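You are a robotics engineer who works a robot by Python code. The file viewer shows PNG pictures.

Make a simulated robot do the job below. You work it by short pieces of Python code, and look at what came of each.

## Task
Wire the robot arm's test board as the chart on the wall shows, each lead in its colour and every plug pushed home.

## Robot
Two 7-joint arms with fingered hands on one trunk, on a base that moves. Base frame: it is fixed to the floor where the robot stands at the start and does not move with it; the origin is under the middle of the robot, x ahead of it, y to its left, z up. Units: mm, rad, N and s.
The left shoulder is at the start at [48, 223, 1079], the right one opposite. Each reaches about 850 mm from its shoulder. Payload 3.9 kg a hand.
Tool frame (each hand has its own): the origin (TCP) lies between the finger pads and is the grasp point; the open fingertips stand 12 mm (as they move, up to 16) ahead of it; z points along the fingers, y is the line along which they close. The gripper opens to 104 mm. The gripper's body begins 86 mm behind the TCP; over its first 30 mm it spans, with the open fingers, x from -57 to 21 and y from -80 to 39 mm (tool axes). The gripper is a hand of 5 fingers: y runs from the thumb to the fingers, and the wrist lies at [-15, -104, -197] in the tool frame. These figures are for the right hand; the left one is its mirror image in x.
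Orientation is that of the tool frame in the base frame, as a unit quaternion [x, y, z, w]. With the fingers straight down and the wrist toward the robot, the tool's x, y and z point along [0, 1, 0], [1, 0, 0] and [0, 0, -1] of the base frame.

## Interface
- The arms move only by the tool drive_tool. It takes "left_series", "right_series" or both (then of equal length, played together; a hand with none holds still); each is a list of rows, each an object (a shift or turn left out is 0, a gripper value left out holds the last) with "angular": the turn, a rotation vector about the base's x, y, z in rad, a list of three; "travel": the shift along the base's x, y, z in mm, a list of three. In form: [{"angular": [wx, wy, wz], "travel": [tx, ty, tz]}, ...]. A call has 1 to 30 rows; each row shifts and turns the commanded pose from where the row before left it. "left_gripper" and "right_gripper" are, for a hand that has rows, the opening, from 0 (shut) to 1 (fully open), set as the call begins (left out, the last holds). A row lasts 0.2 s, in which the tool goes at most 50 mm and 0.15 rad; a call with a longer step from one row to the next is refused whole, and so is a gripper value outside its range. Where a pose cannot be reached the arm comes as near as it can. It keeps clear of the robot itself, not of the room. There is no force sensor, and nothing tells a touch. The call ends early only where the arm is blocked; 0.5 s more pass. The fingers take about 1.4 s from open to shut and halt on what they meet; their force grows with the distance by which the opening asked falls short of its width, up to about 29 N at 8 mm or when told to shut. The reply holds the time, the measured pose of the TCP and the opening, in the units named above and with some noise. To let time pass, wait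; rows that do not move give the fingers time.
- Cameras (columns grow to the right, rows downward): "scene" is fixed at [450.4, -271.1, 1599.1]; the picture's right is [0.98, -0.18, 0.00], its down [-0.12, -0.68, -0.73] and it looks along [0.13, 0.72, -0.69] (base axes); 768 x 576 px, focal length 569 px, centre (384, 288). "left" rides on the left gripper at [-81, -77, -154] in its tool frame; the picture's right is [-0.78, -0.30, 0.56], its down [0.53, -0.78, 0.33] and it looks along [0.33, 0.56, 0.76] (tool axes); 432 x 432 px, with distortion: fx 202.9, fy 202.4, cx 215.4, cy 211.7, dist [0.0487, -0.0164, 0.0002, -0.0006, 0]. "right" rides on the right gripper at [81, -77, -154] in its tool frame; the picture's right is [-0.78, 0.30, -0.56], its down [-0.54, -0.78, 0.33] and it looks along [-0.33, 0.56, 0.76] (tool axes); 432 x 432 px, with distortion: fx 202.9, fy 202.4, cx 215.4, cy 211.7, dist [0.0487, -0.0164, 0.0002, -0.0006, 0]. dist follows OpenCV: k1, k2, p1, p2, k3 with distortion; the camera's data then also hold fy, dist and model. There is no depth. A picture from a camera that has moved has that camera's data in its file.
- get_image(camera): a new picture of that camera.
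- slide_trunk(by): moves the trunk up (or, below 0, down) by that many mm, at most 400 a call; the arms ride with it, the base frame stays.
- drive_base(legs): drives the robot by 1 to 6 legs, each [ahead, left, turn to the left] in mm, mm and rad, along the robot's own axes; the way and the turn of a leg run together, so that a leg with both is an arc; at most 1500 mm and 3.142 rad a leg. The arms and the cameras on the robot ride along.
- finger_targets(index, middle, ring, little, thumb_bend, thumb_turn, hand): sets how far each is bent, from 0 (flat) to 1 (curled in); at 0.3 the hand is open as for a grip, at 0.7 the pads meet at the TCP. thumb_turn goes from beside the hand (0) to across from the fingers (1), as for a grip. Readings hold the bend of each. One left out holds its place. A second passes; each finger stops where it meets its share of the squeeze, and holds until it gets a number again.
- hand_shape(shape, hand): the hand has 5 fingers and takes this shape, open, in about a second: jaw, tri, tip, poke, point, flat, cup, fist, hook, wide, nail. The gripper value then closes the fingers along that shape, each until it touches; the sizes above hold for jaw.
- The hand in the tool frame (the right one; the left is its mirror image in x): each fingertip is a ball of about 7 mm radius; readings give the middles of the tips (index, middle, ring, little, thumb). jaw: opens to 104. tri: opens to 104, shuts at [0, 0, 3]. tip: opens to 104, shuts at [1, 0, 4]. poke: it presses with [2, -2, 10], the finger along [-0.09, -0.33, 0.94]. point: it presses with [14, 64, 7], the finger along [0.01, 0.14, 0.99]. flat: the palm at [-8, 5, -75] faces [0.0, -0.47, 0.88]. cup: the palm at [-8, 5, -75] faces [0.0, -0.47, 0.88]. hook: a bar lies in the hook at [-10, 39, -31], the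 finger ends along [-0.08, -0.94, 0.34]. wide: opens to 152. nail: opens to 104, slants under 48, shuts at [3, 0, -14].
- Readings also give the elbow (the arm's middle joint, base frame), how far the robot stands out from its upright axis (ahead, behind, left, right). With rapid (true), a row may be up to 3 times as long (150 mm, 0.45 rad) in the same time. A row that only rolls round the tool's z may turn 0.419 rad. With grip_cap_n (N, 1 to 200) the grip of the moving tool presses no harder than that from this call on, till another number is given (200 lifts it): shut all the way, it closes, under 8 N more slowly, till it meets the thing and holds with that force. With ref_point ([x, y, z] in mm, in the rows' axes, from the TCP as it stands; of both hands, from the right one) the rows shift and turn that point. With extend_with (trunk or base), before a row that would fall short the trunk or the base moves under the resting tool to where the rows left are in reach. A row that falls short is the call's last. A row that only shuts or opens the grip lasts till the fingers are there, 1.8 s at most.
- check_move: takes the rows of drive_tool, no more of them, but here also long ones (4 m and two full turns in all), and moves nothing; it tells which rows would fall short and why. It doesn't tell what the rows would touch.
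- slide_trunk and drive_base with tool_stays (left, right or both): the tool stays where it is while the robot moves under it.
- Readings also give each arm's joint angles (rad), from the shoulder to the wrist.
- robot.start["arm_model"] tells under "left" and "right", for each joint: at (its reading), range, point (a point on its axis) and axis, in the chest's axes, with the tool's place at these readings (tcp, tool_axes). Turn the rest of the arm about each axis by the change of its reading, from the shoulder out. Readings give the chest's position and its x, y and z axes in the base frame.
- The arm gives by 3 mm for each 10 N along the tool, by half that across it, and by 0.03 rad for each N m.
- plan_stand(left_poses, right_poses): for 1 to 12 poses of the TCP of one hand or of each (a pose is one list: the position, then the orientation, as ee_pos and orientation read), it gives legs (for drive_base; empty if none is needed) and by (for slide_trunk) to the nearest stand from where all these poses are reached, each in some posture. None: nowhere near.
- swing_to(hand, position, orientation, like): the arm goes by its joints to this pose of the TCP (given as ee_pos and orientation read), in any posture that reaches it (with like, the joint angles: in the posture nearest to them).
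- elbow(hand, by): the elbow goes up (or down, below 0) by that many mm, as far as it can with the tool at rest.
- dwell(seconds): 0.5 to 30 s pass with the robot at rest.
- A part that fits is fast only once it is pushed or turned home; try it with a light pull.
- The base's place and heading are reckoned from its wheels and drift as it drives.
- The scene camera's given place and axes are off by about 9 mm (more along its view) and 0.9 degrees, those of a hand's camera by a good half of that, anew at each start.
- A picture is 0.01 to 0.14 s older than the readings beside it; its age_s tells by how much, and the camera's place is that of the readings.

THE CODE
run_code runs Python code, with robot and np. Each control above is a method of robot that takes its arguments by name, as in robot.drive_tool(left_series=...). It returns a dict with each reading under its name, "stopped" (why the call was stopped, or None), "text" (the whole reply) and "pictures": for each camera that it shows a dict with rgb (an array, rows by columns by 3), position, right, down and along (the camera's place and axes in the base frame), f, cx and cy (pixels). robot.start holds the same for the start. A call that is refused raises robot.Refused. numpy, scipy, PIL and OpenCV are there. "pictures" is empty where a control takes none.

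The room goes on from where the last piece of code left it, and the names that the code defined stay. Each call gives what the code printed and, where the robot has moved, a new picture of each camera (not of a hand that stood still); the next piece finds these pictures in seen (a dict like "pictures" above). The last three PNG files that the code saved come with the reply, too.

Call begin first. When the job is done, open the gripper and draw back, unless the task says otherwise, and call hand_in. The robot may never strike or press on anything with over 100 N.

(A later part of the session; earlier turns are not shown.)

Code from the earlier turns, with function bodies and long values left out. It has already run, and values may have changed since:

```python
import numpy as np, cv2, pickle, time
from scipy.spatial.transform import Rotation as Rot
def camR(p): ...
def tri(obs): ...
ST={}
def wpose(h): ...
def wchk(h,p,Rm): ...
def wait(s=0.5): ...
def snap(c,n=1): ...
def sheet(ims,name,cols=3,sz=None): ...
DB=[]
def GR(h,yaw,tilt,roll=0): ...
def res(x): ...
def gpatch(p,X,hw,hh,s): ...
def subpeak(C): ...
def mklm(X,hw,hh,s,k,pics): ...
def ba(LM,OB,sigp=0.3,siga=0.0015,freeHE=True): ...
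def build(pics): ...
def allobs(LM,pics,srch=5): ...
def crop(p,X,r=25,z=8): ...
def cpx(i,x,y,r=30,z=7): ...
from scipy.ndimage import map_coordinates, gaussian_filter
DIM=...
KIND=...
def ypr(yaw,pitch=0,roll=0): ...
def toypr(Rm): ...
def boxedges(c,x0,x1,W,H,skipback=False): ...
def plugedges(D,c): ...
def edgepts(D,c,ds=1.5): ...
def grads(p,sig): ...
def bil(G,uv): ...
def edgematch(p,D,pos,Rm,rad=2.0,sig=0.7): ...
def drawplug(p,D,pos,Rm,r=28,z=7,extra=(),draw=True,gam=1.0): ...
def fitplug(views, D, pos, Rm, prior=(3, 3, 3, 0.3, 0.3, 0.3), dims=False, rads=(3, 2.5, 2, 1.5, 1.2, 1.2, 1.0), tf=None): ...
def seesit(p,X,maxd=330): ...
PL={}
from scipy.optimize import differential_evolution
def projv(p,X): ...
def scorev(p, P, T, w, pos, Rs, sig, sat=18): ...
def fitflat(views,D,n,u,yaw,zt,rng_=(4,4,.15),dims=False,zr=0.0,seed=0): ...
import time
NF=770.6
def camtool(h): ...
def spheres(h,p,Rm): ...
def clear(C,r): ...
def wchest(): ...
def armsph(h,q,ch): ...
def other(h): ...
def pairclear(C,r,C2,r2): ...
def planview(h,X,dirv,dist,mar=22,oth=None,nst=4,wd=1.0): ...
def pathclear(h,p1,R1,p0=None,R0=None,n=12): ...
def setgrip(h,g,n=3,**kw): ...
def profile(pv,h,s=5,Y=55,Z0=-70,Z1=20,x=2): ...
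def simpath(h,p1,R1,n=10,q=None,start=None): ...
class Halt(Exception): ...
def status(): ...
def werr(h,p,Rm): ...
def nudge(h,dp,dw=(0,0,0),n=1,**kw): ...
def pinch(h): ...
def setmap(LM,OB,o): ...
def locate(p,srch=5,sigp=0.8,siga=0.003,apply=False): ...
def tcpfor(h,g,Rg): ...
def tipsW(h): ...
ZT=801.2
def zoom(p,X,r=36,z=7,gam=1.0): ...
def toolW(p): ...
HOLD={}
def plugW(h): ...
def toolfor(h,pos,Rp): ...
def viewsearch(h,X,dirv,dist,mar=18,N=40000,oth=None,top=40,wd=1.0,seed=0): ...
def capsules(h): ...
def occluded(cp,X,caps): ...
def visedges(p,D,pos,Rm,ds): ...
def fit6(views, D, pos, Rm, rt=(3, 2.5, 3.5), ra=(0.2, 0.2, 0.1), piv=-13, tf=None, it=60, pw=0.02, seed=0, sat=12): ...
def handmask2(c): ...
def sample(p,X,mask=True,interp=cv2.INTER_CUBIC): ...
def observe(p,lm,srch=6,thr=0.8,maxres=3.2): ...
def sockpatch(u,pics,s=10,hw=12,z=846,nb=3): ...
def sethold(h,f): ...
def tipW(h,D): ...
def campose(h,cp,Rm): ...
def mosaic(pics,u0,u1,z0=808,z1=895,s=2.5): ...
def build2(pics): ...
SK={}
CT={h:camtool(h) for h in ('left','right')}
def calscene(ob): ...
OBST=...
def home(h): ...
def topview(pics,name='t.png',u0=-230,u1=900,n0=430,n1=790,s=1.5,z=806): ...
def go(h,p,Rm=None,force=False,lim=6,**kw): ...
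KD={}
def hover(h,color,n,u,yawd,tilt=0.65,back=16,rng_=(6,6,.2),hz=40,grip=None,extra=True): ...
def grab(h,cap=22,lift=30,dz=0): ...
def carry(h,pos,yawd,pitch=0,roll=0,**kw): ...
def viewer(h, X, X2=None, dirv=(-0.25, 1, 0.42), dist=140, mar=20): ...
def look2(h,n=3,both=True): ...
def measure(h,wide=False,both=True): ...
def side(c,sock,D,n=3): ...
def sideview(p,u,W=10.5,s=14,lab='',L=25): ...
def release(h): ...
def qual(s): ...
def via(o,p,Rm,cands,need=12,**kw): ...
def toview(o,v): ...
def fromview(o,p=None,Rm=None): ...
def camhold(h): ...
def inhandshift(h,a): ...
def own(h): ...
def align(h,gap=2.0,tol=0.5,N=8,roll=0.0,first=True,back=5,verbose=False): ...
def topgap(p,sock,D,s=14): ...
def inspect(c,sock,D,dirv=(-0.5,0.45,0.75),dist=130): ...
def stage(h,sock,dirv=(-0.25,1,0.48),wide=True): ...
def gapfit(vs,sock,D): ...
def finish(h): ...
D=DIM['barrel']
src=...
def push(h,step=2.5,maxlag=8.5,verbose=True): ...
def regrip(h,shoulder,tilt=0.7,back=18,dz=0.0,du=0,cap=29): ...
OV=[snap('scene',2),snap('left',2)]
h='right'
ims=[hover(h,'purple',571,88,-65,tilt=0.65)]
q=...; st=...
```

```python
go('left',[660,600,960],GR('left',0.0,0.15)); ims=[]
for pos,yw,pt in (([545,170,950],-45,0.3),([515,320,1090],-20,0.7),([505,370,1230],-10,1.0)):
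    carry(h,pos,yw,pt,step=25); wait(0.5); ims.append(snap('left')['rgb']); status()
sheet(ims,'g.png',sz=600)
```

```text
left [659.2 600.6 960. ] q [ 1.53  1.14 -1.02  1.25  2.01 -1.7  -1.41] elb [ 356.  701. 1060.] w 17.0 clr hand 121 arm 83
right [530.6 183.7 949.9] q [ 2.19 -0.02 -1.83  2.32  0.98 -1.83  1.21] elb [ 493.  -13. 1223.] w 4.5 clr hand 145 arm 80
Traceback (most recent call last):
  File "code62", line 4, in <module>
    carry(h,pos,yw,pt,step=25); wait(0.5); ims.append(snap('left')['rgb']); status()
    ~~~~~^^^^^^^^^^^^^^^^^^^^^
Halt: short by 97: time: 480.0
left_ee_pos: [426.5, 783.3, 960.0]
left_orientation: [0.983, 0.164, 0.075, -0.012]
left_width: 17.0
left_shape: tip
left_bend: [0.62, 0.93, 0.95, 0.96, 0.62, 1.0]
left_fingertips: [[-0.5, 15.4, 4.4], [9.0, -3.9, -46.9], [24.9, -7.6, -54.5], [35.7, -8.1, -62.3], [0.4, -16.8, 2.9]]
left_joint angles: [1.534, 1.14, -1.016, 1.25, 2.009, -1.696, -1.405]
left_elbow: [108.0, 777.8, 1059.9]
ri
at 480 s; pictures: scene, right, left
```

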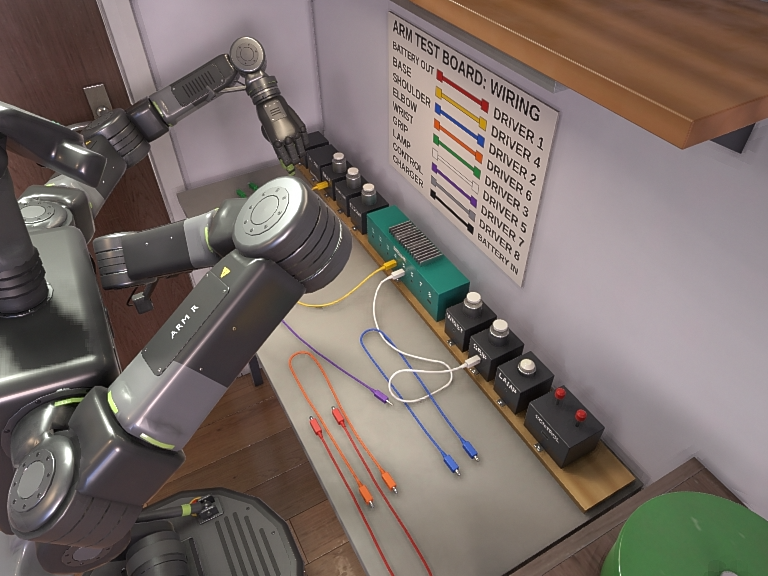

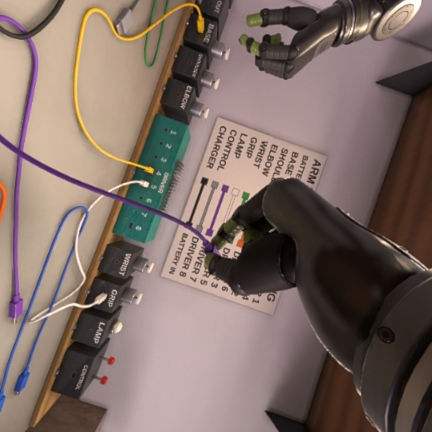

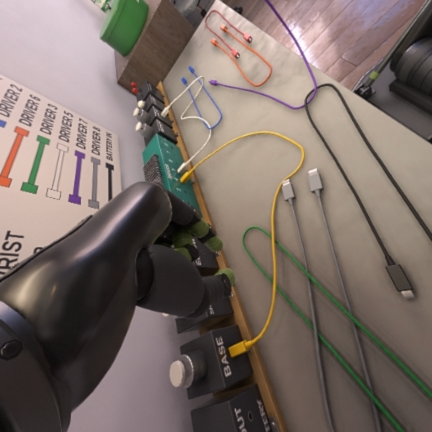

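```python
status(); print(plugW(h)[0],np.degrees(toypr(plugW(h)[1])))
for pos,yw,pt in (([570,280,1120],-20,0.6),([560,320,1230],-10,0.8),([550,350,1350],0,0.9)):
    T=toolfor(h,pos,ypr(np.radians(yw),pt)); print(pos,simpath(h,*T)); print(wchk(h,*T)[:500])
```

```text
left [659.7 600.2 960. ] q [ 1.53  1.14 -1.02  1.25  2.01 -1.7  -1.4 ] elb [ 357.  699. 1060.] w 17.0 clr hand 121 arm 83
right [ 513.7  255.  1018.8] q [ 2.24 -0.17 -1.66  2.24  0.9  -1.92  0.93] elb [ 479.   39. 1233.] w 4.5 clr hand 212 arm 81
[ 529.917  245.937 1021.973] [-32.587  29.163   1.449]
[570, 280, 1120] {'hand': 163, 'tips': 218, 'arm': 72, 'pair': 185, 'err': 0.0, 'q': array([ 2.356,  0.005, -1.548,  2.136,  0.866, -1.627,  0.537])}
every row is in reach
right fingertips at the last pose, as now bent (base frame): [[432.0, 462.0, 1114.0], [375.0, 450.0, 1142.0], [374.0, 448.0, 1160.0], [372.0, 446.0, 1173.0], [430.0, 442.0, 1114.0]]
[560, 320, 1230] {'hand': 99, 'tips': 119, 'arm': 75, 'pair': 186, 'err': 0.0, 'q': array([ 2.481,  0.04 , -1.435,  2.03 ,  0.845, -1.465,  0.266])}
right hand would fall short: row 1 (row 1: the arm would meet the robot's body; short by 209.0 mm and 0.471 rad; another posture of the arm reaches the last pose; with extend_with the robot looks for a place from which the rows are in reach)
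right fingertips at the last pose, as now bent (base frame): [[409.0, 494.0, 1221.0], [351.0, 472.0, 1237.0], [347.0, 469.0, 1255.0], [343.0, 466.0, 1268.0], [411.0, 474.0, 1221.0]]
[550, 350, 1350] {'hand': 62, 'tips': 45, 'arm': 75, 'pair': 188, 'err': 0.0, 'q': array([ 2.54 ,  0.086, -1.279,  1.811,  0.934, -1.237, -0.068])}
right hand would fall short: row 1 (row 1: the arm would meet the robot's body; short by 333.0 mm and 0.663 rad; another posture of the arm reaches the last pose; with extend_with the robot looks for a place from which the rows are in reach)
right fingertips at the last pose, as now bent (base frame): [[390.0, 517.0, 1339.0], [335.0, 484.0, 1350.0], [330.0, 480.0, 1367.0], [325.0, 476.0, 1379.0], [395.0, 497.0, 1339.0]]
at 480 s; pictures: scene
```

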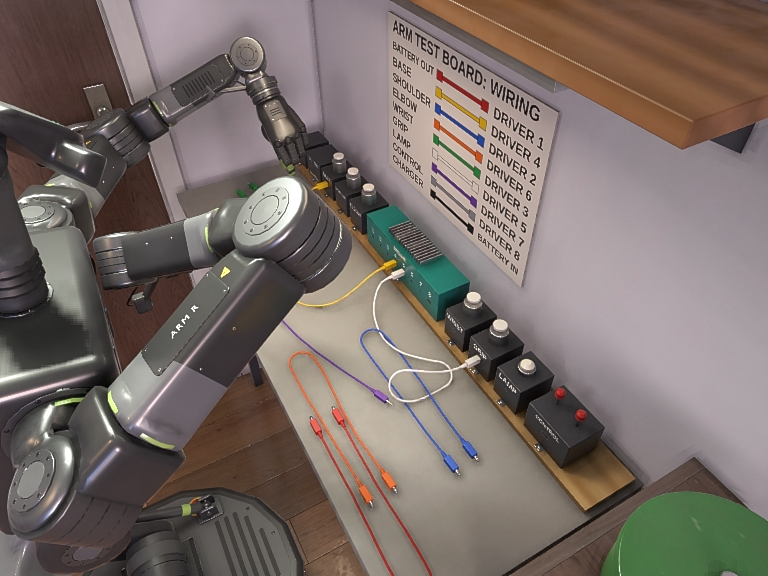

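```python
OBST[11]=([670,-600,1340],[880,930,1480])
ims=[]
for pos,yw,pt in (([595,250,1080],-10,0.5),([595,290,1220],10,0.7),([595,310,1320],15,0.9)):
    T=toolfor(h,pos,ypr(np.radians(yw),pt)); t=wchk(h,*T); print(t[:150])
    if not t.startswith('every'): break
    carry(h,pos,yw,pt,step=25); wait(0.5); ims.append(snap('left')['rgb']); status()
sheet(ims,'g.png',sz=600)
```

```text
every row is in reach
right fingertips at the last pose, as now bent (base frame): [[463.0, 439.0, 1075.0], [412.0, 418.0, 1109.0], [414.0, 416.0, 112
left [659.6 600.4 960. ] q [ 1.53  1.14 -1.02  1.25  2.01 -1.7  -1.41] elb [ 357.  699. 1060.] w 17.0 clr hand 121 arm 83
right [ 578.   253.  1076.5] q [ 2.25  0.26 -1.62  2.28  0.76 -1.36  0.47] elb [ 475. -104. 1240.] w 4.4 clr hand 217 arm 146
every row is in reach
right fingertips at the last pose, as now bent (base frame): [[449.0, 470.0, 1212.0], [403.0, 430.0, 1235.0], [402.0, 427.0, 125
left [659.6 600.4 960.1] q [ 1.53  1.14 -1.02  1.25  2.01 -1.69 -1.41] elb [ 357.  702. 1057.] w 17.0 clr hand 122 arm 83
right [ 577.   284.6 1212.5] q [ 2.37  0.43 -1.47  2.14  0.92 -0.9   0.02] elb [ 440. -155. 1267.] w 4.4 clr hand 141 arm 169
every row is in reach
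right fingertips at the last pose, as now bent (base frame): [[444.0, 490.0, 1311.0], [399.0, 444.0, 1321.0], [396.0, 440.0, 133
left [659.6 600.4 960.1] q [ 1.53  1.14 -1.02  1.25  2.01 -1.7  -1.41] elb [ 358.  699. 1060.] w 17.0 clr hand 121 arm 83
right [ 580.1  304.7 1311.2] q [ 2.44  0.41 -1.42  1.97  0.94 -0.76 -0.16] elb [ 428. -148. 1286.] w 4.4 clr hand 103 arm 178
at 487 s; pictures: scene, right, g.png
```

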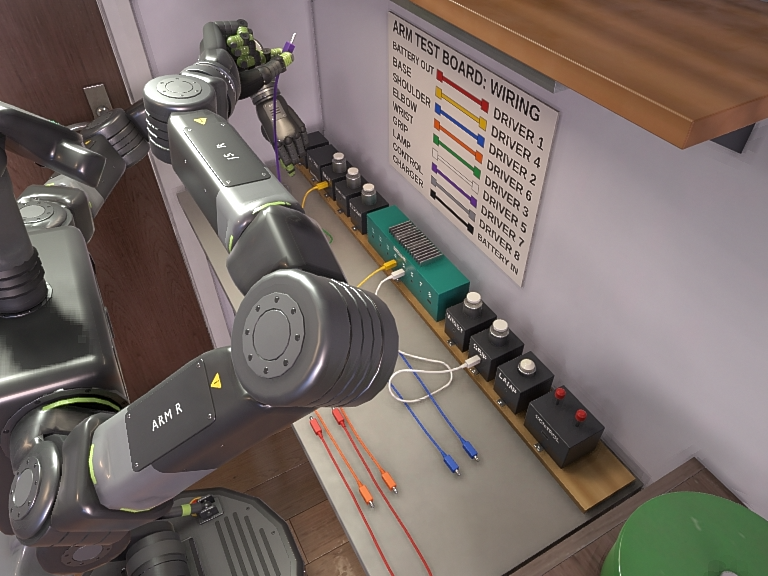

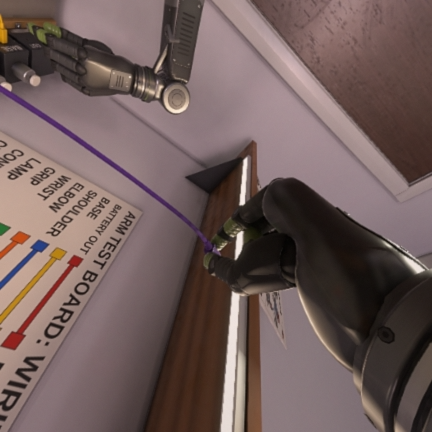

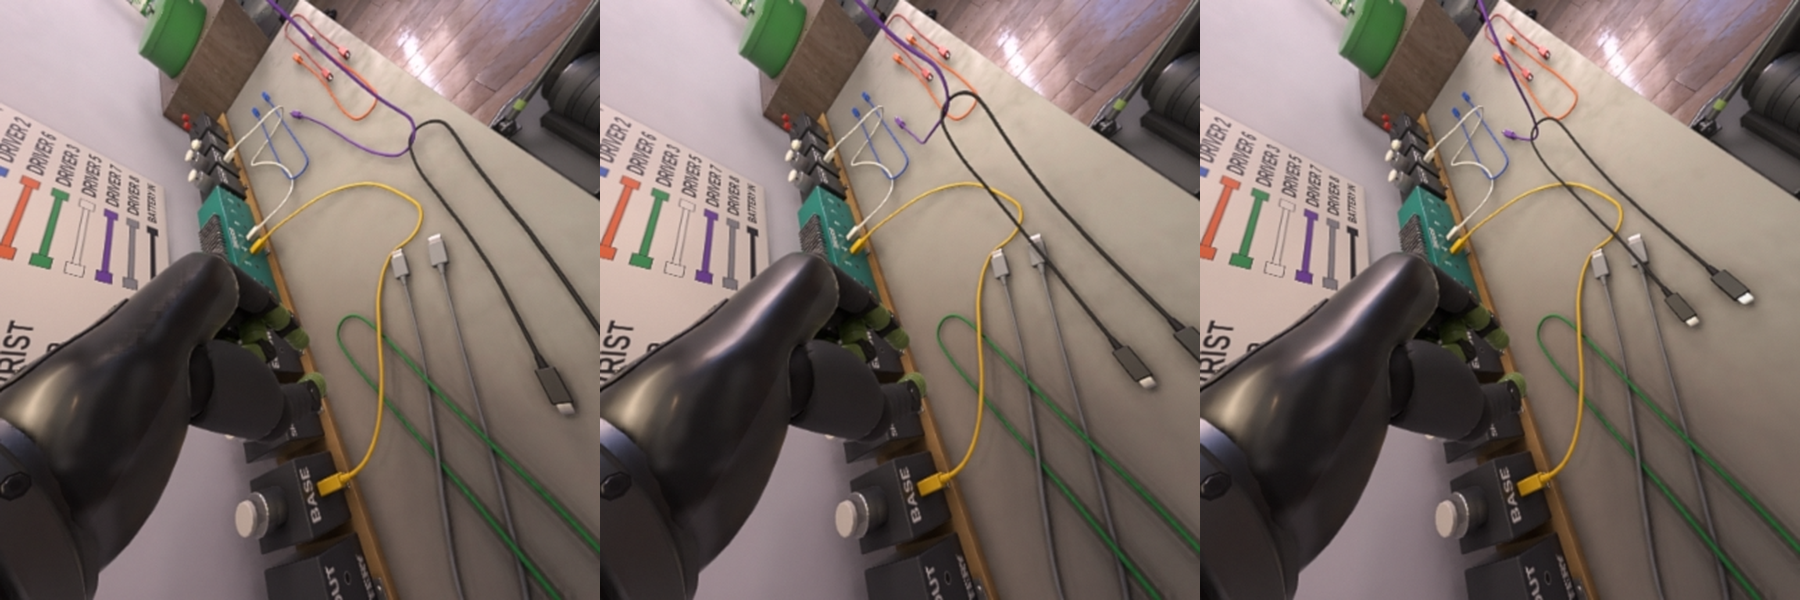

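```python
ims=[]
for pos,yw,pt in (([590,370,1390],15,1.0),([585,400,1480],15,1.1)):
    T=toolfor(h,pos,ypr(np.radians(yw),pt)); t=wchk(h,*T); print(t[:150])
    if not t.startswith('every'): break
    carry(h,pos,yw,pt,step=15); wait(1.0); ims.append(snap('left')['rgb']); status()
sheet(ims,'g.png',sz=800)
```

```text
every row is in reach
right fingertips at the last pose, as now bent (base frame): [[420.0, 546.0, 1378.0], [375.0, 500.0, 1382.0], [370.0, 494.0, 139
left [659.6 600.5 960. ] q [ 1.53  1.14 -1.02  1.25  2.01 -1.7  -1.41] elb [ 358.  699. 1060.] w 17.0 clr hand 122 arm 83
right [ 576.   366.1 1379. ] q [ 2.53  0.21 -1.41  1.71  0.94 -0.73 -0.22] elb [ 418.  -87. 1315.] w 4.6 clr hand 103 arm 180
every row is in reach
right fingertips at the last pose, as now bent (base frame): [[407.0, 573.0, 1467.0], [362.0, 526.0, 1464.0], [356.0, 520.0, 148
left [659.6 600.5 960. ] q [ 1.53  1.14 -1.02  1.25  2.01 -1.7  -1.41] elb [ 358.  699. 1060.] w 17.0 clr hand 121 arm 83
right [ 570.6  396.5 1466.9] q [ 2.64  0.08 -1.39  1.41  1.08 -0.65 -0.4 ] elb [ 394.  -44. 1338.] w 4.6 clr hand 107 arm 204
at 493 s; pictures: scene, right, g.png
```

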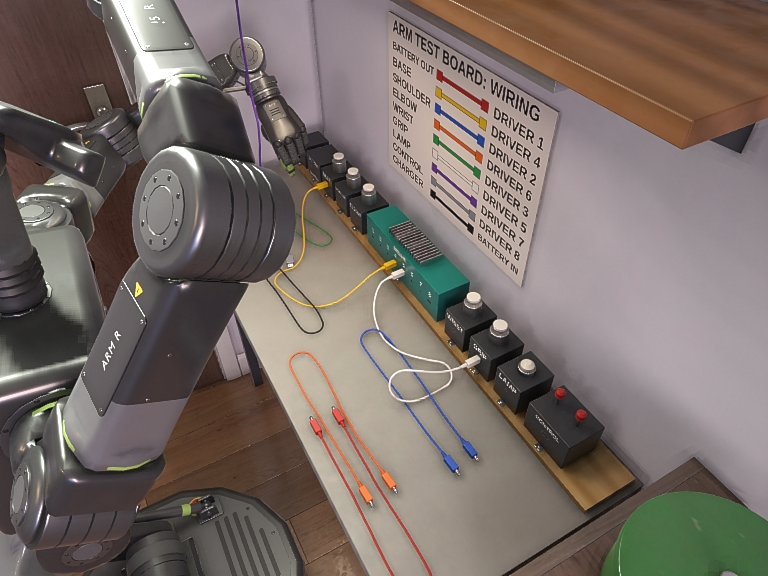

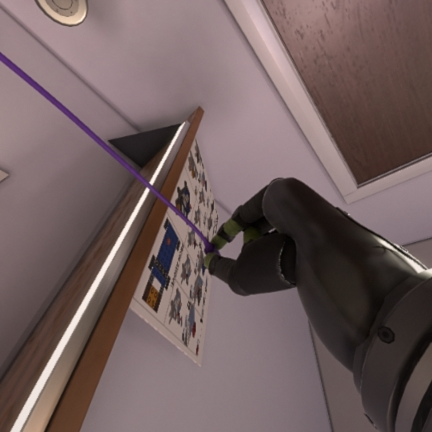

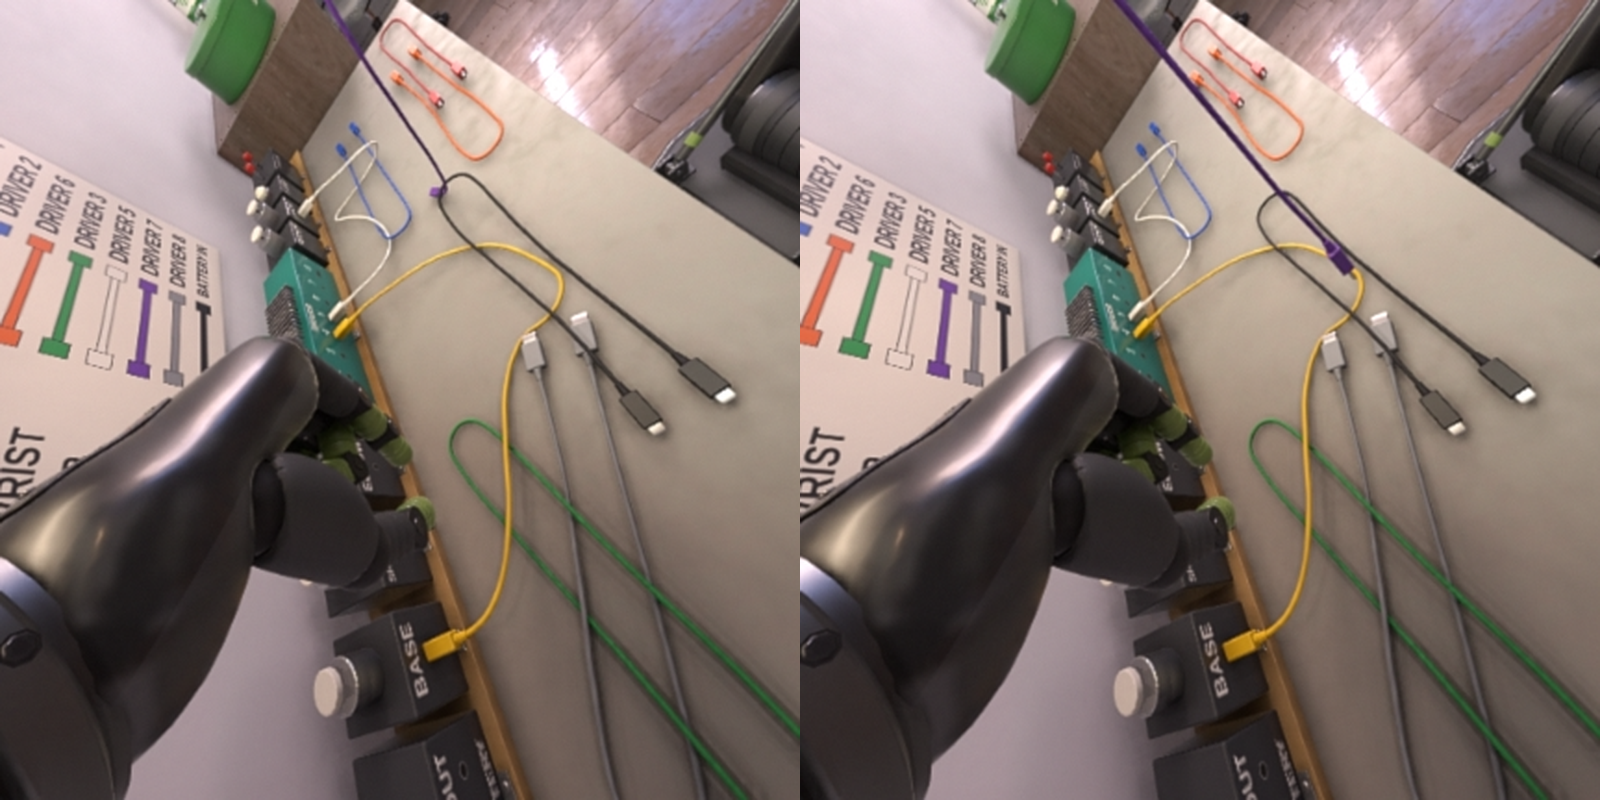

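```python
carry(h,[585,380,1530],15,1.1,step=15)
carry(h,[598,100,1530],0,1.0,step=15); carry(h,[598,-130,1530],-10,0.9,step=12); wait(4)
go('left',[620,330,1000],GR('left',-0.1,0.35)); wait(1)
a=snap('left'); b=snap('scene'); status()
```

```text
left [619.4 330.7 999.8] q [ 1.6   0.93 -1.04  1.93  1.82 -1.31 -0.76] elb [ 416.  661. 1058.] w 17.0 clr hand 117 arm 135
right [ 582.  -127.6 1519.7] q [ 2.68  0.92 -1.16  1.34  1.72 -1.26 -1.3 ] elb [ 313. -288. 1253.] w 4.6 clr hand 96 arm 267
at 515 s; pictures: scene, right, left
```

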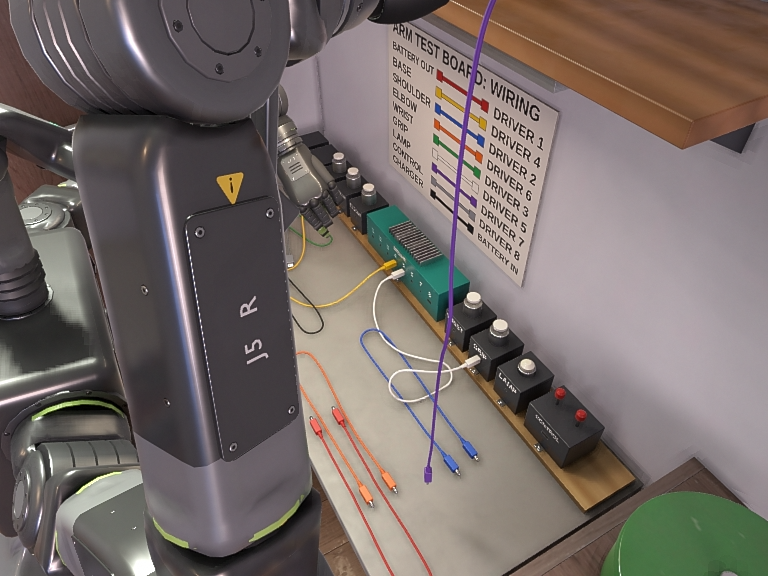

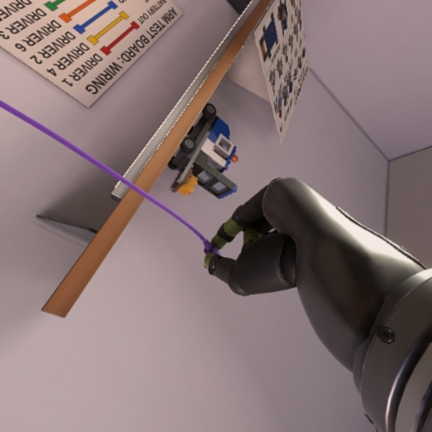

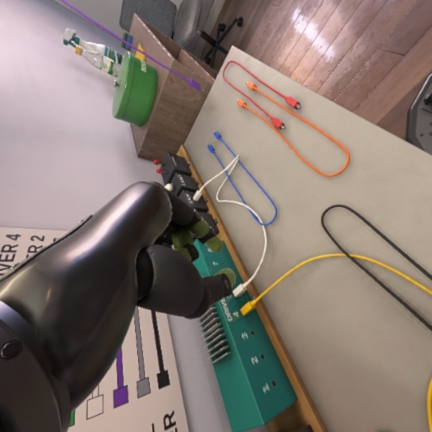

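```python
X,e=tri([(a,(195,85)),(b,(428,474))]); print(X,e)
dz=X[2]-25-ZT; print(dz)
p0=plugW(h)[0]; z1=p0[2]-dz
sh=np.array([587-X[0],-135-X[1],0])
carry(h,p0+sh+[0,0,-dz+5],-10,0.9,step=12); wait(1.5)
p1=plugW(h)[0]
go('left',[620,470,1010],GR('left',0.1,0.4))
ims=[]
for du,dzz,yw,pt in ((25,45,-10,0.85),(90,130,-15,0.75),(200,260,-20,0.55),(300,400,-20,0.3)):
    carry(h,p1+[0,du,-dzz],yw,pt,step=14); wait(0.5); ims.append(snap('left')['rgb'])
sheet(ims,'g.png',2,sz=700); status()
```

```text
[ 565.365 -109.827  900.986] [0.1, 0.1]
74.78558086610974
left [ 620.9  471.7 1009.6] q [ 1.51  1.27 -0.95  1.91  1.9  -1.3  -0.93] elb [ 316.  716. 1072.] w 17.0 clr hand 131 arm 66
right [ 601.   153.2 1061.4] q [ 2.14  0.56 -1.55  2.34  0.92 -1.35  0.37] elb [ 460. -194. 1201.] w 4.7 clr hand 203 arm 182
at 533 s; pictures: scene, right, left, g.png
```

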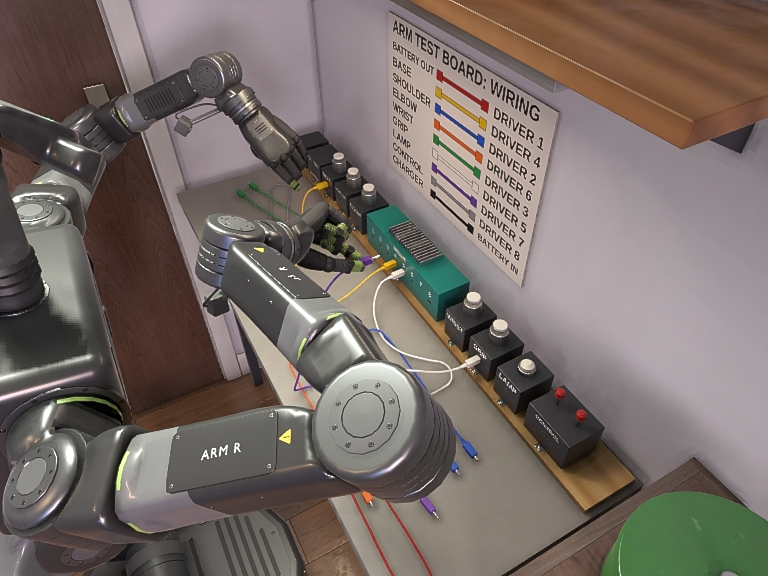

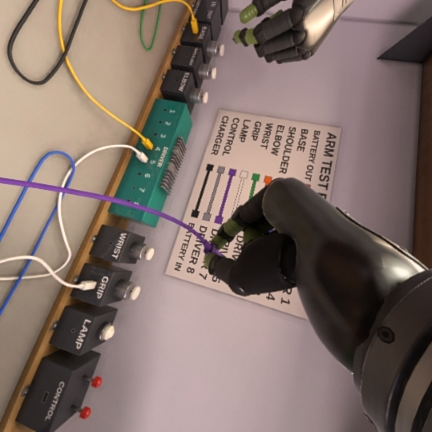

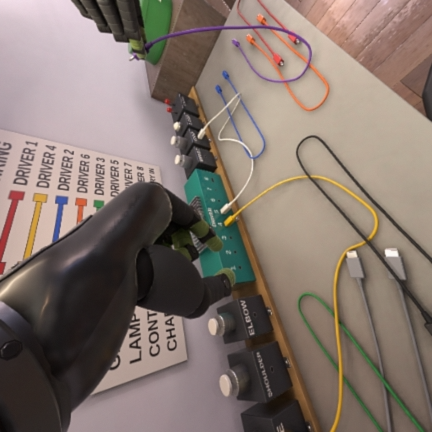

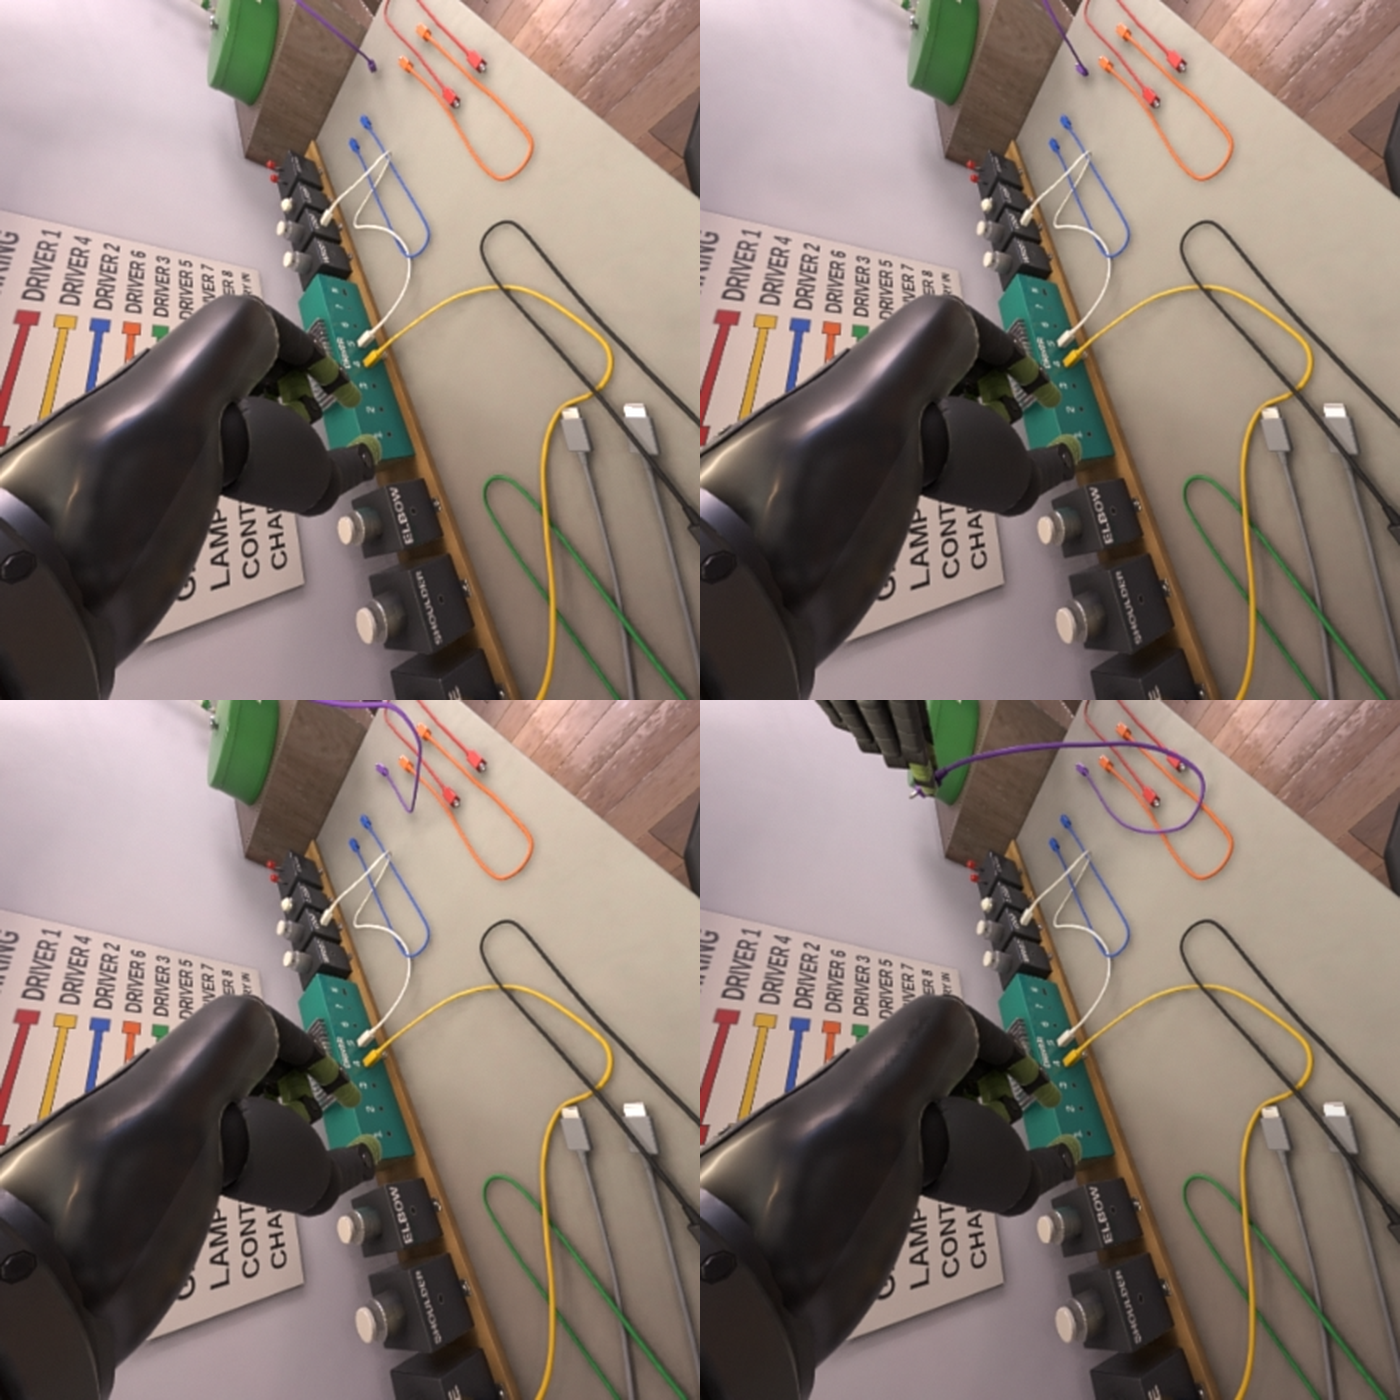

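```python
carry(h,[700,270,940],-10,0.1,step=18)
ims=stage(h,'d7'); sheet(ims,'g.png')
```

```text
{'p': array([831.025, 258.659, 967.856]), 'dir': array([-0.18,  0.88,  0.44]), 'dist': 182, 'ytr': array([-0.56,  1.22, -0.27]), 'uv': (65, 129), 'cost': np.float64(3.8)}
right loc (7, 0.37, 0.08); left loc (7, 1.05, 0.09); tip [763.1 239.  851.1] ypr [ 2.8 12.2 -3.1] score 0.387 moved [ 1.9 -1.6  4.3] tilt 0.66
left [830.5 256.6 967.8] q [ 1.18  0.5  -0.73  1.2   2.13 -0.96 -2.27] elb [467. 555. 944.] w 17.0 clr hand 41 arm 69
right [729.4 239.6 852.8] q [ 1.75  0.38 -1.81  1.66  1.03 -0.57 -0.18] elb [ 508. -142. 1085.] w 4.7 clr hand 32 arm 131
at 543 s; pictures: scene, right, left, g.png
```

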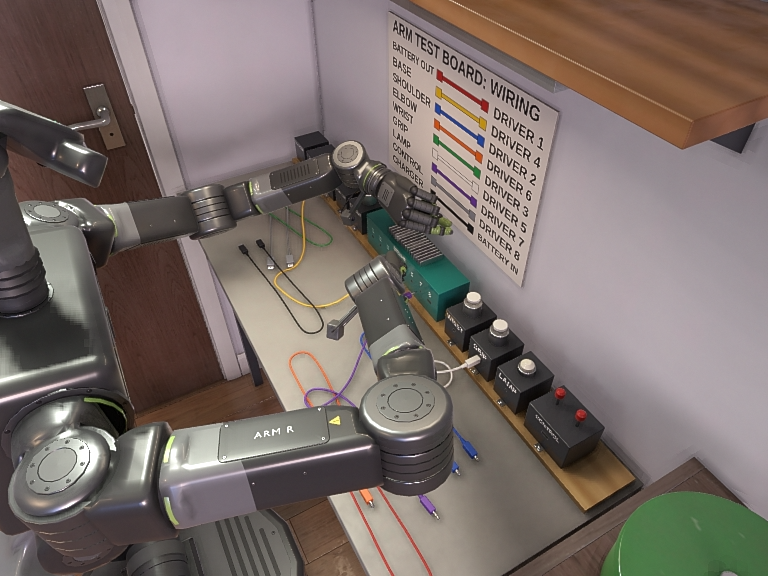

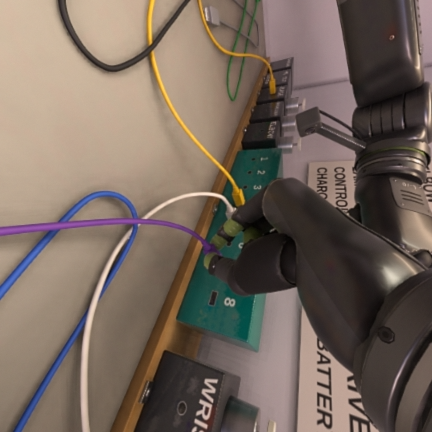

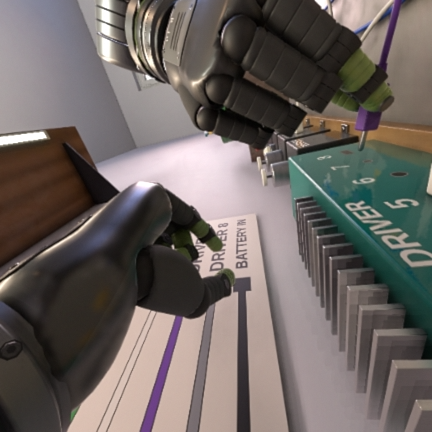

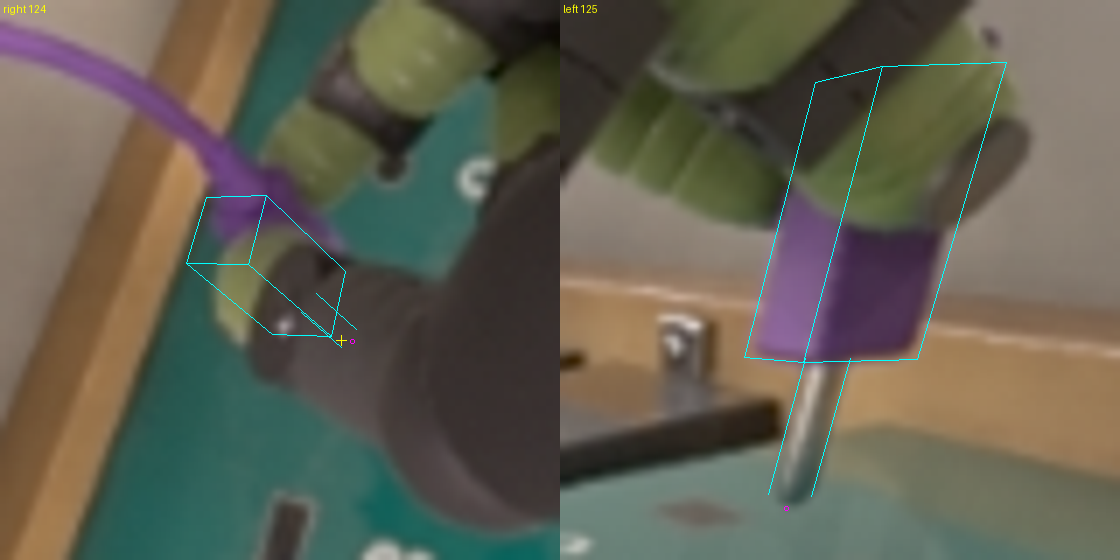

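```python
t0=time.time()
for k in ('purple1','purple2','grey1','grey2','black1','black2'):
    f=PL[k]; D=dict(DIM[KIND[k[:-1]]]); vs=sorted([p for p in DB[1:25] if seesit(p,f['pos'],400)],key=lambda p:np.linalg.norm(p['position']-f['pos']))[:5]
    g=fitflat(vs,D,f['pos'][0],f['pos'][1],f['yaw'],ZT+0.3,(3,3,.08),True,0); print(k,len(vs),g['pos'],np.array([g['D'][a] for a in 'LWH']),round(g['score'],2)); PL[k]=g
print(time.time()-t0)
DIM['jack'].update(L=24,W=9.2,H=9.2,P=14); D=KD[h]['D']=DIM['jack']; vs=KD[h]['vs']; pos,Rp=plugW(h)
for du in (0,2.5,4):
    f=fit6(vs,D,pos+[0,du,1],Rp,rt=(3,2,3),ra=(.25,.15,.15),piv=-16,pw=0.005); print(f['pos'],np.degrees(toypr(f['R'])),f['score'])
    if du==0 or f['score']>best['score']: best=f
sheet([drawplug(p,D,best['pos'],best['R'],r=40,z=7,gam=.75) for p in vs],'g.png')
```

```text
purple1 5 [606.432  78.936 805.89 ] [24.617  9.572  8.779] 0.36
purple2 5 [571.986  87.438 805.809] [24.004  9.646  8.618] 0.32
grey1 5 [597.998 485.261 804.251] [24.27  13.412  5.501] 0.39
grey2 3 [559.181 499.792 805.377] [23.818 13.471  7.752] 0.36
black1 2 [562.798 668.523 804.811] [23.067 12.913  6.623] 0.36
black2 2 [524.039 681.372 804.484] [23.195 12.796  5.97 ] 0.39
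15.45376706123352
[749.518 239.087 848.447] [ 6.336 13.619 -5.959] 0.448
[749.451 239.299 848.516] [ 5.386 13.576 -6.084] 0.446
[748.479 241.724 849.632] [-0.397  9.515 -4.822] 0.433
at 543 s; pictures: g.png
```

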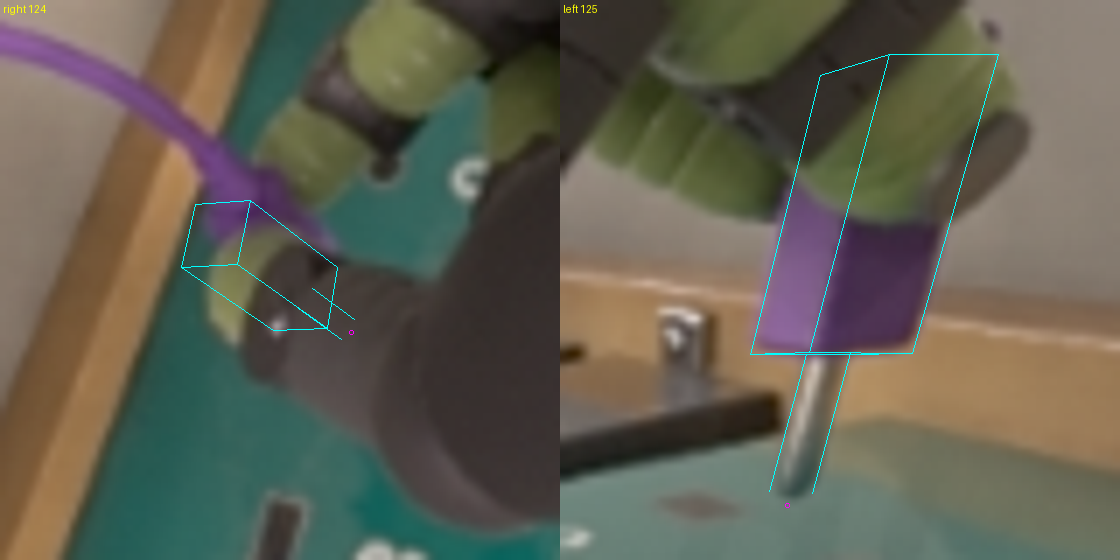

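```python
src=r'''
HUE=dict(red=(2,9),orange=(19,7),yellow=(43,8),green=(125,22),blue=(222,16),purple=(287,22))
def colmask(p,color):
    key=('m',color)
    if key not in p:
        hsv=cv2.cvtColor(p['rgb'].astype(np.float32)/255,cv2.COLOR_RGB2HSV); h0,w=HUE[color]
        d=np.abs((hsv[...,0]-h0+180)%360-180); smin=dict(purple=.22,green=.3,blue=.3).get(color,.5)
        p[key]=gaussian_filter(np.clip((2*w-d)/w,0,1)*np.clip((hsv[...,1]-smin)/.15,0,1),0.5).astype(np.float32)
    return p[key]
def colscore(p,color,P,T,pos,Rs,D,off):
    X=np.einsum('mij,nj->mni',Rs,P)+pos[:,None]; uv=projv(p,X); t=projv(p,X+np.einsum('mij,nj->mni',Rs,T*.5))-uv; t/=np.linalg.norm(t,axis=2,keepdims=True)
    n=np.stack([-t[...,1],t[...,0]],-1); c=projv(p,(pos+Rs@np.array([-D['L']/2,0,0]))[:,None]); n=n*np.sign(((uv-c)*n).sum(2,keepdims=True))
    M=colmask(p,color); a=(uv-off*n).astype(np.float32); b=(uv+off*n).astype(np.float32)
    return (cv2.remap(M,a[...,0],a[...,1],cv2.INTER_LINEAR)-cv2.remap(M,b[...,0],b[...,1],cv2.INTER_LINEAR)).mean(1)
def fit6(views,D,pos,Rm,rt=(3,2.5,3.5),ra=(.2,.2,.1),piv=-13,tf=None,it=60,pw=0.02,seed=0,sat=12,color=None,latp=None):
    pv=np.array([piv,0,0.]); pos=np.array(pos,float); sc=np.r_[rt,ra]; x0=np.zeros(6); pos0=pos.copy(); R0=Rm.copy()
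    def mk(x):
        Rs=R0@Rot.from_rotvec(x[:,3:]).as_matrix(); return pos0+R0@pv+x[:,:3]@R0.T-Rs@pv,Rs
    for stage,(sig,fr) in enumerate(((1.0,1.0),(0.7,0.35))):
        E=[visedges(p,D,pos,Rm,1.0) for p in views]; wt=np.array([e[2].sum() for e in E])**.5; wt/=wt.sum()
        def cost(x):
            x=x.T; ps,Rs=mk(x); s=0
            for p,(P,T,w),k in zip(views,E,wt):
                if len(P)<3: continue
                s=s+scorev(p,P,T,w,ps,Rs,sig,sat*0.7/sig)*k
                b=(w==1)&(P[:,0]<=1e-6)
                if color in HUE and b.sum()>2: s=s+0.35*k*colscore(p,color,P[b],T[b],ps,Rs,D,1.6 if stage==0 else 1.0)
            if latp is not None: s=s-0.008*(((ps+Rs@pv-latp[0])@latp[1])/1.0)**2
            return -s+pw*((x/sc)**2).sum(1)
        o=differential_evolution(cost,list(zip(x0-sc*fr,x0+sc*fr)),vectorized=True,updating='deferred',popsize=25,maxiter=it,tol=1e-4,seed=seed,polish=False)
        x0=o.x; ps,Rs=mk(x0[None]); pos,Rm=ps[0],Rs[0]
    return dict(pos=pos,R=Rm,D=D,score=round(-o.fun,3),x=x0)
def latprior(h,a):
    Rt=camR(a).T@CT[h][0]; pt=a['position']-Rt@CT[h][1]; return pt+Rt@pinch(h),Rt[:,1]
def measure(h,wide=False,both=True,vs=None):
    D=KD[h]['D']
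    if vs is None: wait(0.5); vs=look2(h,both=both)
    pos,Rp=plugW(h); kw=dict(piv=-KD[h]['back'],color=KD[h]['color'],latp=latprior(h,vs[0]),pw=0.008)
    f=fit6(vs,D,pos,Rp,rt=(4,3.5,4) if wide else (2.5,2,2),ra=(.25,.35,.15) if wide else (.12,.12,.08),**kw)
    if wide: f=fit6(vs,D,f['pos'],f['R'],rt=(2,2,2),ra=(.12,.12,.08),**kw)
    t0=tipW(h,D)[0]; sethold(h,f); t,ang=tipW(h,D); KD[h]['vs']=vs; lp=kw['latp']
    print('tip',t.round(1),'ypr',ang.round(1),'score',f['score'],'moved',(t-t0).round(1),'tilt %.2f'%np.arcsin(wpose(h)[1][0,2]),'pinch in plug',(f['R'].T@(lp[0]-f['pos'])).round(1))
    ex=[SK[KD[h]['sock']]] if 'sock' in KD[h] else []
    return [drawplug(p,D,f['pos'],f['R'],r=40,z=7,extra=ex,gam=.75) for p in vs]
'''
open('h21.py','w').write(src); exec(src)
DIM['jack'].update(L=24.3,W=9.5,H=9.3)
ims=measure(h,wide=True,vs=vs)
for p in vs:
    q=dict(p); q['rgb']=np.dstack([(colmask(p,'purple')*255).astype(np.uint8)]*3); ims.append(drawplug(q,D,*plugW(h),r=40,z=7))
sheet(ims,'g.png',2)
```

```text
tip [762.2 241.6 851.9] ypr [0.2 9.4 6.4] score 0.576 moved [-0.9  2.6  0.8] tilt 0.66 pinch in plug [-18.4   0.2   3.5]
at 543 s; pictures: g.png
```

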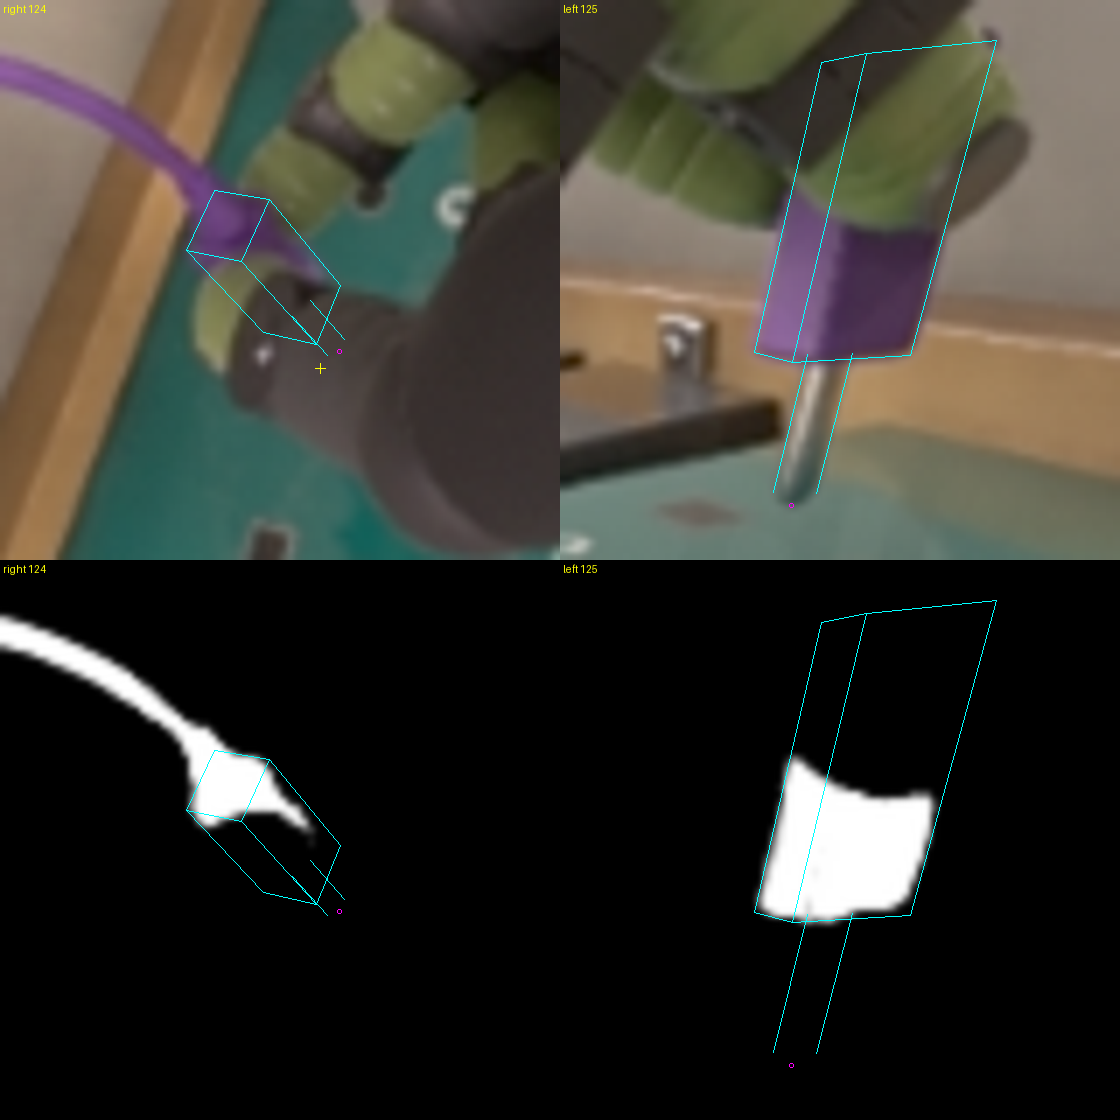

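```python
src=r'''
def rollof(h): return 0.0 if KD[h]['D']['ph'] else float(np.radians(tipW(h,KD[h]['D'])[1][2]))
def push(h,step=2.5,maxlag=8.5):
    D=KD[h]['D']; setgrip(h,0.0,1,grip_cap_n=29); p0=plugW(h)[0]; cmd=p0[0]; log=[]; ok=False; Rm=wpose(h)[1]; pc0=pinch(h); comp=np.zeros(3)
    while True:
        d=-(Rm@(pinch(h)-pc0)); d[0]=0; d=np.clip(d,-4,4); nudge(h,np.array([step,0,0])+(d-comp)); comp=d; cmd+=step
        p1=plugW(h)[0]; lag=cmd-p1[0]; df=Rm@(pinch(h)-pc0); x=p1[0]+df[0]-NF; log.append((round(float(x),1),round(float(lag),1),round(float(df[0]),1),round(float(df[2]),1)))
        if x<-D['P']+2.5 and lag>4.5: break
        if x>-1: step=2.0
        if df[0]<-5.5: break
        if lag>maxlag or x>3.5 or (x>1 and lag>6.5): ok=x>-1.5; break
    KD[h]['lag']=lag; print('push',ok,'(x,lag,finger n,z)',log,'lat',(p1+df-SK[KD[h]['sock']])[1:].round(1),ST[h+'_fingertips'][0],ST[h+'_fingertips'][4]); return ok
def gapfit(vs,sock,D,color=None):
    f=fit6(vs,D,SK[sock],ypr(0),rt=(6,.3,.3),ra=(.4,.08,.08),piv=0,pw=0.003,color=color); print(sock,'gap %.1f'%(NF-f['pos'][0]),np.degrees(toypr(f['R'])).round(1),f['score']); return NF-f['pos'][0]
def finish(h,rel=True):
    D=KD[h]['D']; sock=KD[h]['sock']; o=other(h)
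    align(h,gap=3,roll=rollof(h),tol=1.0,N=3); ims=measure(h); align(h,gap=2,first=False); ok=push(h); ims.append(side(o,sock,D))
    if ok and rel:
        release(h); ims.append(side(o,sock,D)); gapfit([DB[-1]],sock,D,KD[h]['color'])
    sheet(ims,'g.png',2); return ok
'''
open('h22.py','w').write(src); exec(src)
finish(h,rel=False)
```

```text
align [[0.6, 2.3, -0.1], [-0.6, -2.1, 1.1], [-1.2, -0.7, 0.0]] [ 0.2 -0.2  6.3]
right loc (7, 0.18, 0.06); left loc (7, 0.9, 0.09); tip [767.6 240.1 845.8] ypr [-1.3 -1.1  3.8] score 0.571 moved [ 1.5 -1.1 -0.8] tilt 0.49 pinch in plug [-18.4  -0.1   3.5]
align [[-1.0, -1.6, -0.7], [0.9, -1.2, -0.3], [-0.3, -0.1, 0.3]] [-1.3 -1.1  3.8]
push True (x,lag,finger n,z) [(-12.8, -1.1, 0.0, 0.0), (-10.6, -0.8, 0.0, 0.0), (-7.2, -1.5, 0.1, 0.8), (-5.7, -0.6, 0.1, 1.2), (-4.8, 1.0, 0.1, 1.2), (-2.9, 1.6, 0.1, 1.2), (-2.2, 2.9, -0.4, 0.9), (0.3, 2.6, -0.7, 0.7), (1.3, 3.8, -0.6, -0.0), (2.1, 4.4, -1.1, 0.4), (2.1, 5.8, -1.7, -0.4), (2.5, 6.8, -2.3, -0.4)] lat [0.4 0.1] [2.4, 9.5, 4.2] [4.2, -8.4, 2.1]
at 562 s; pictures: scene, right, g.png
```

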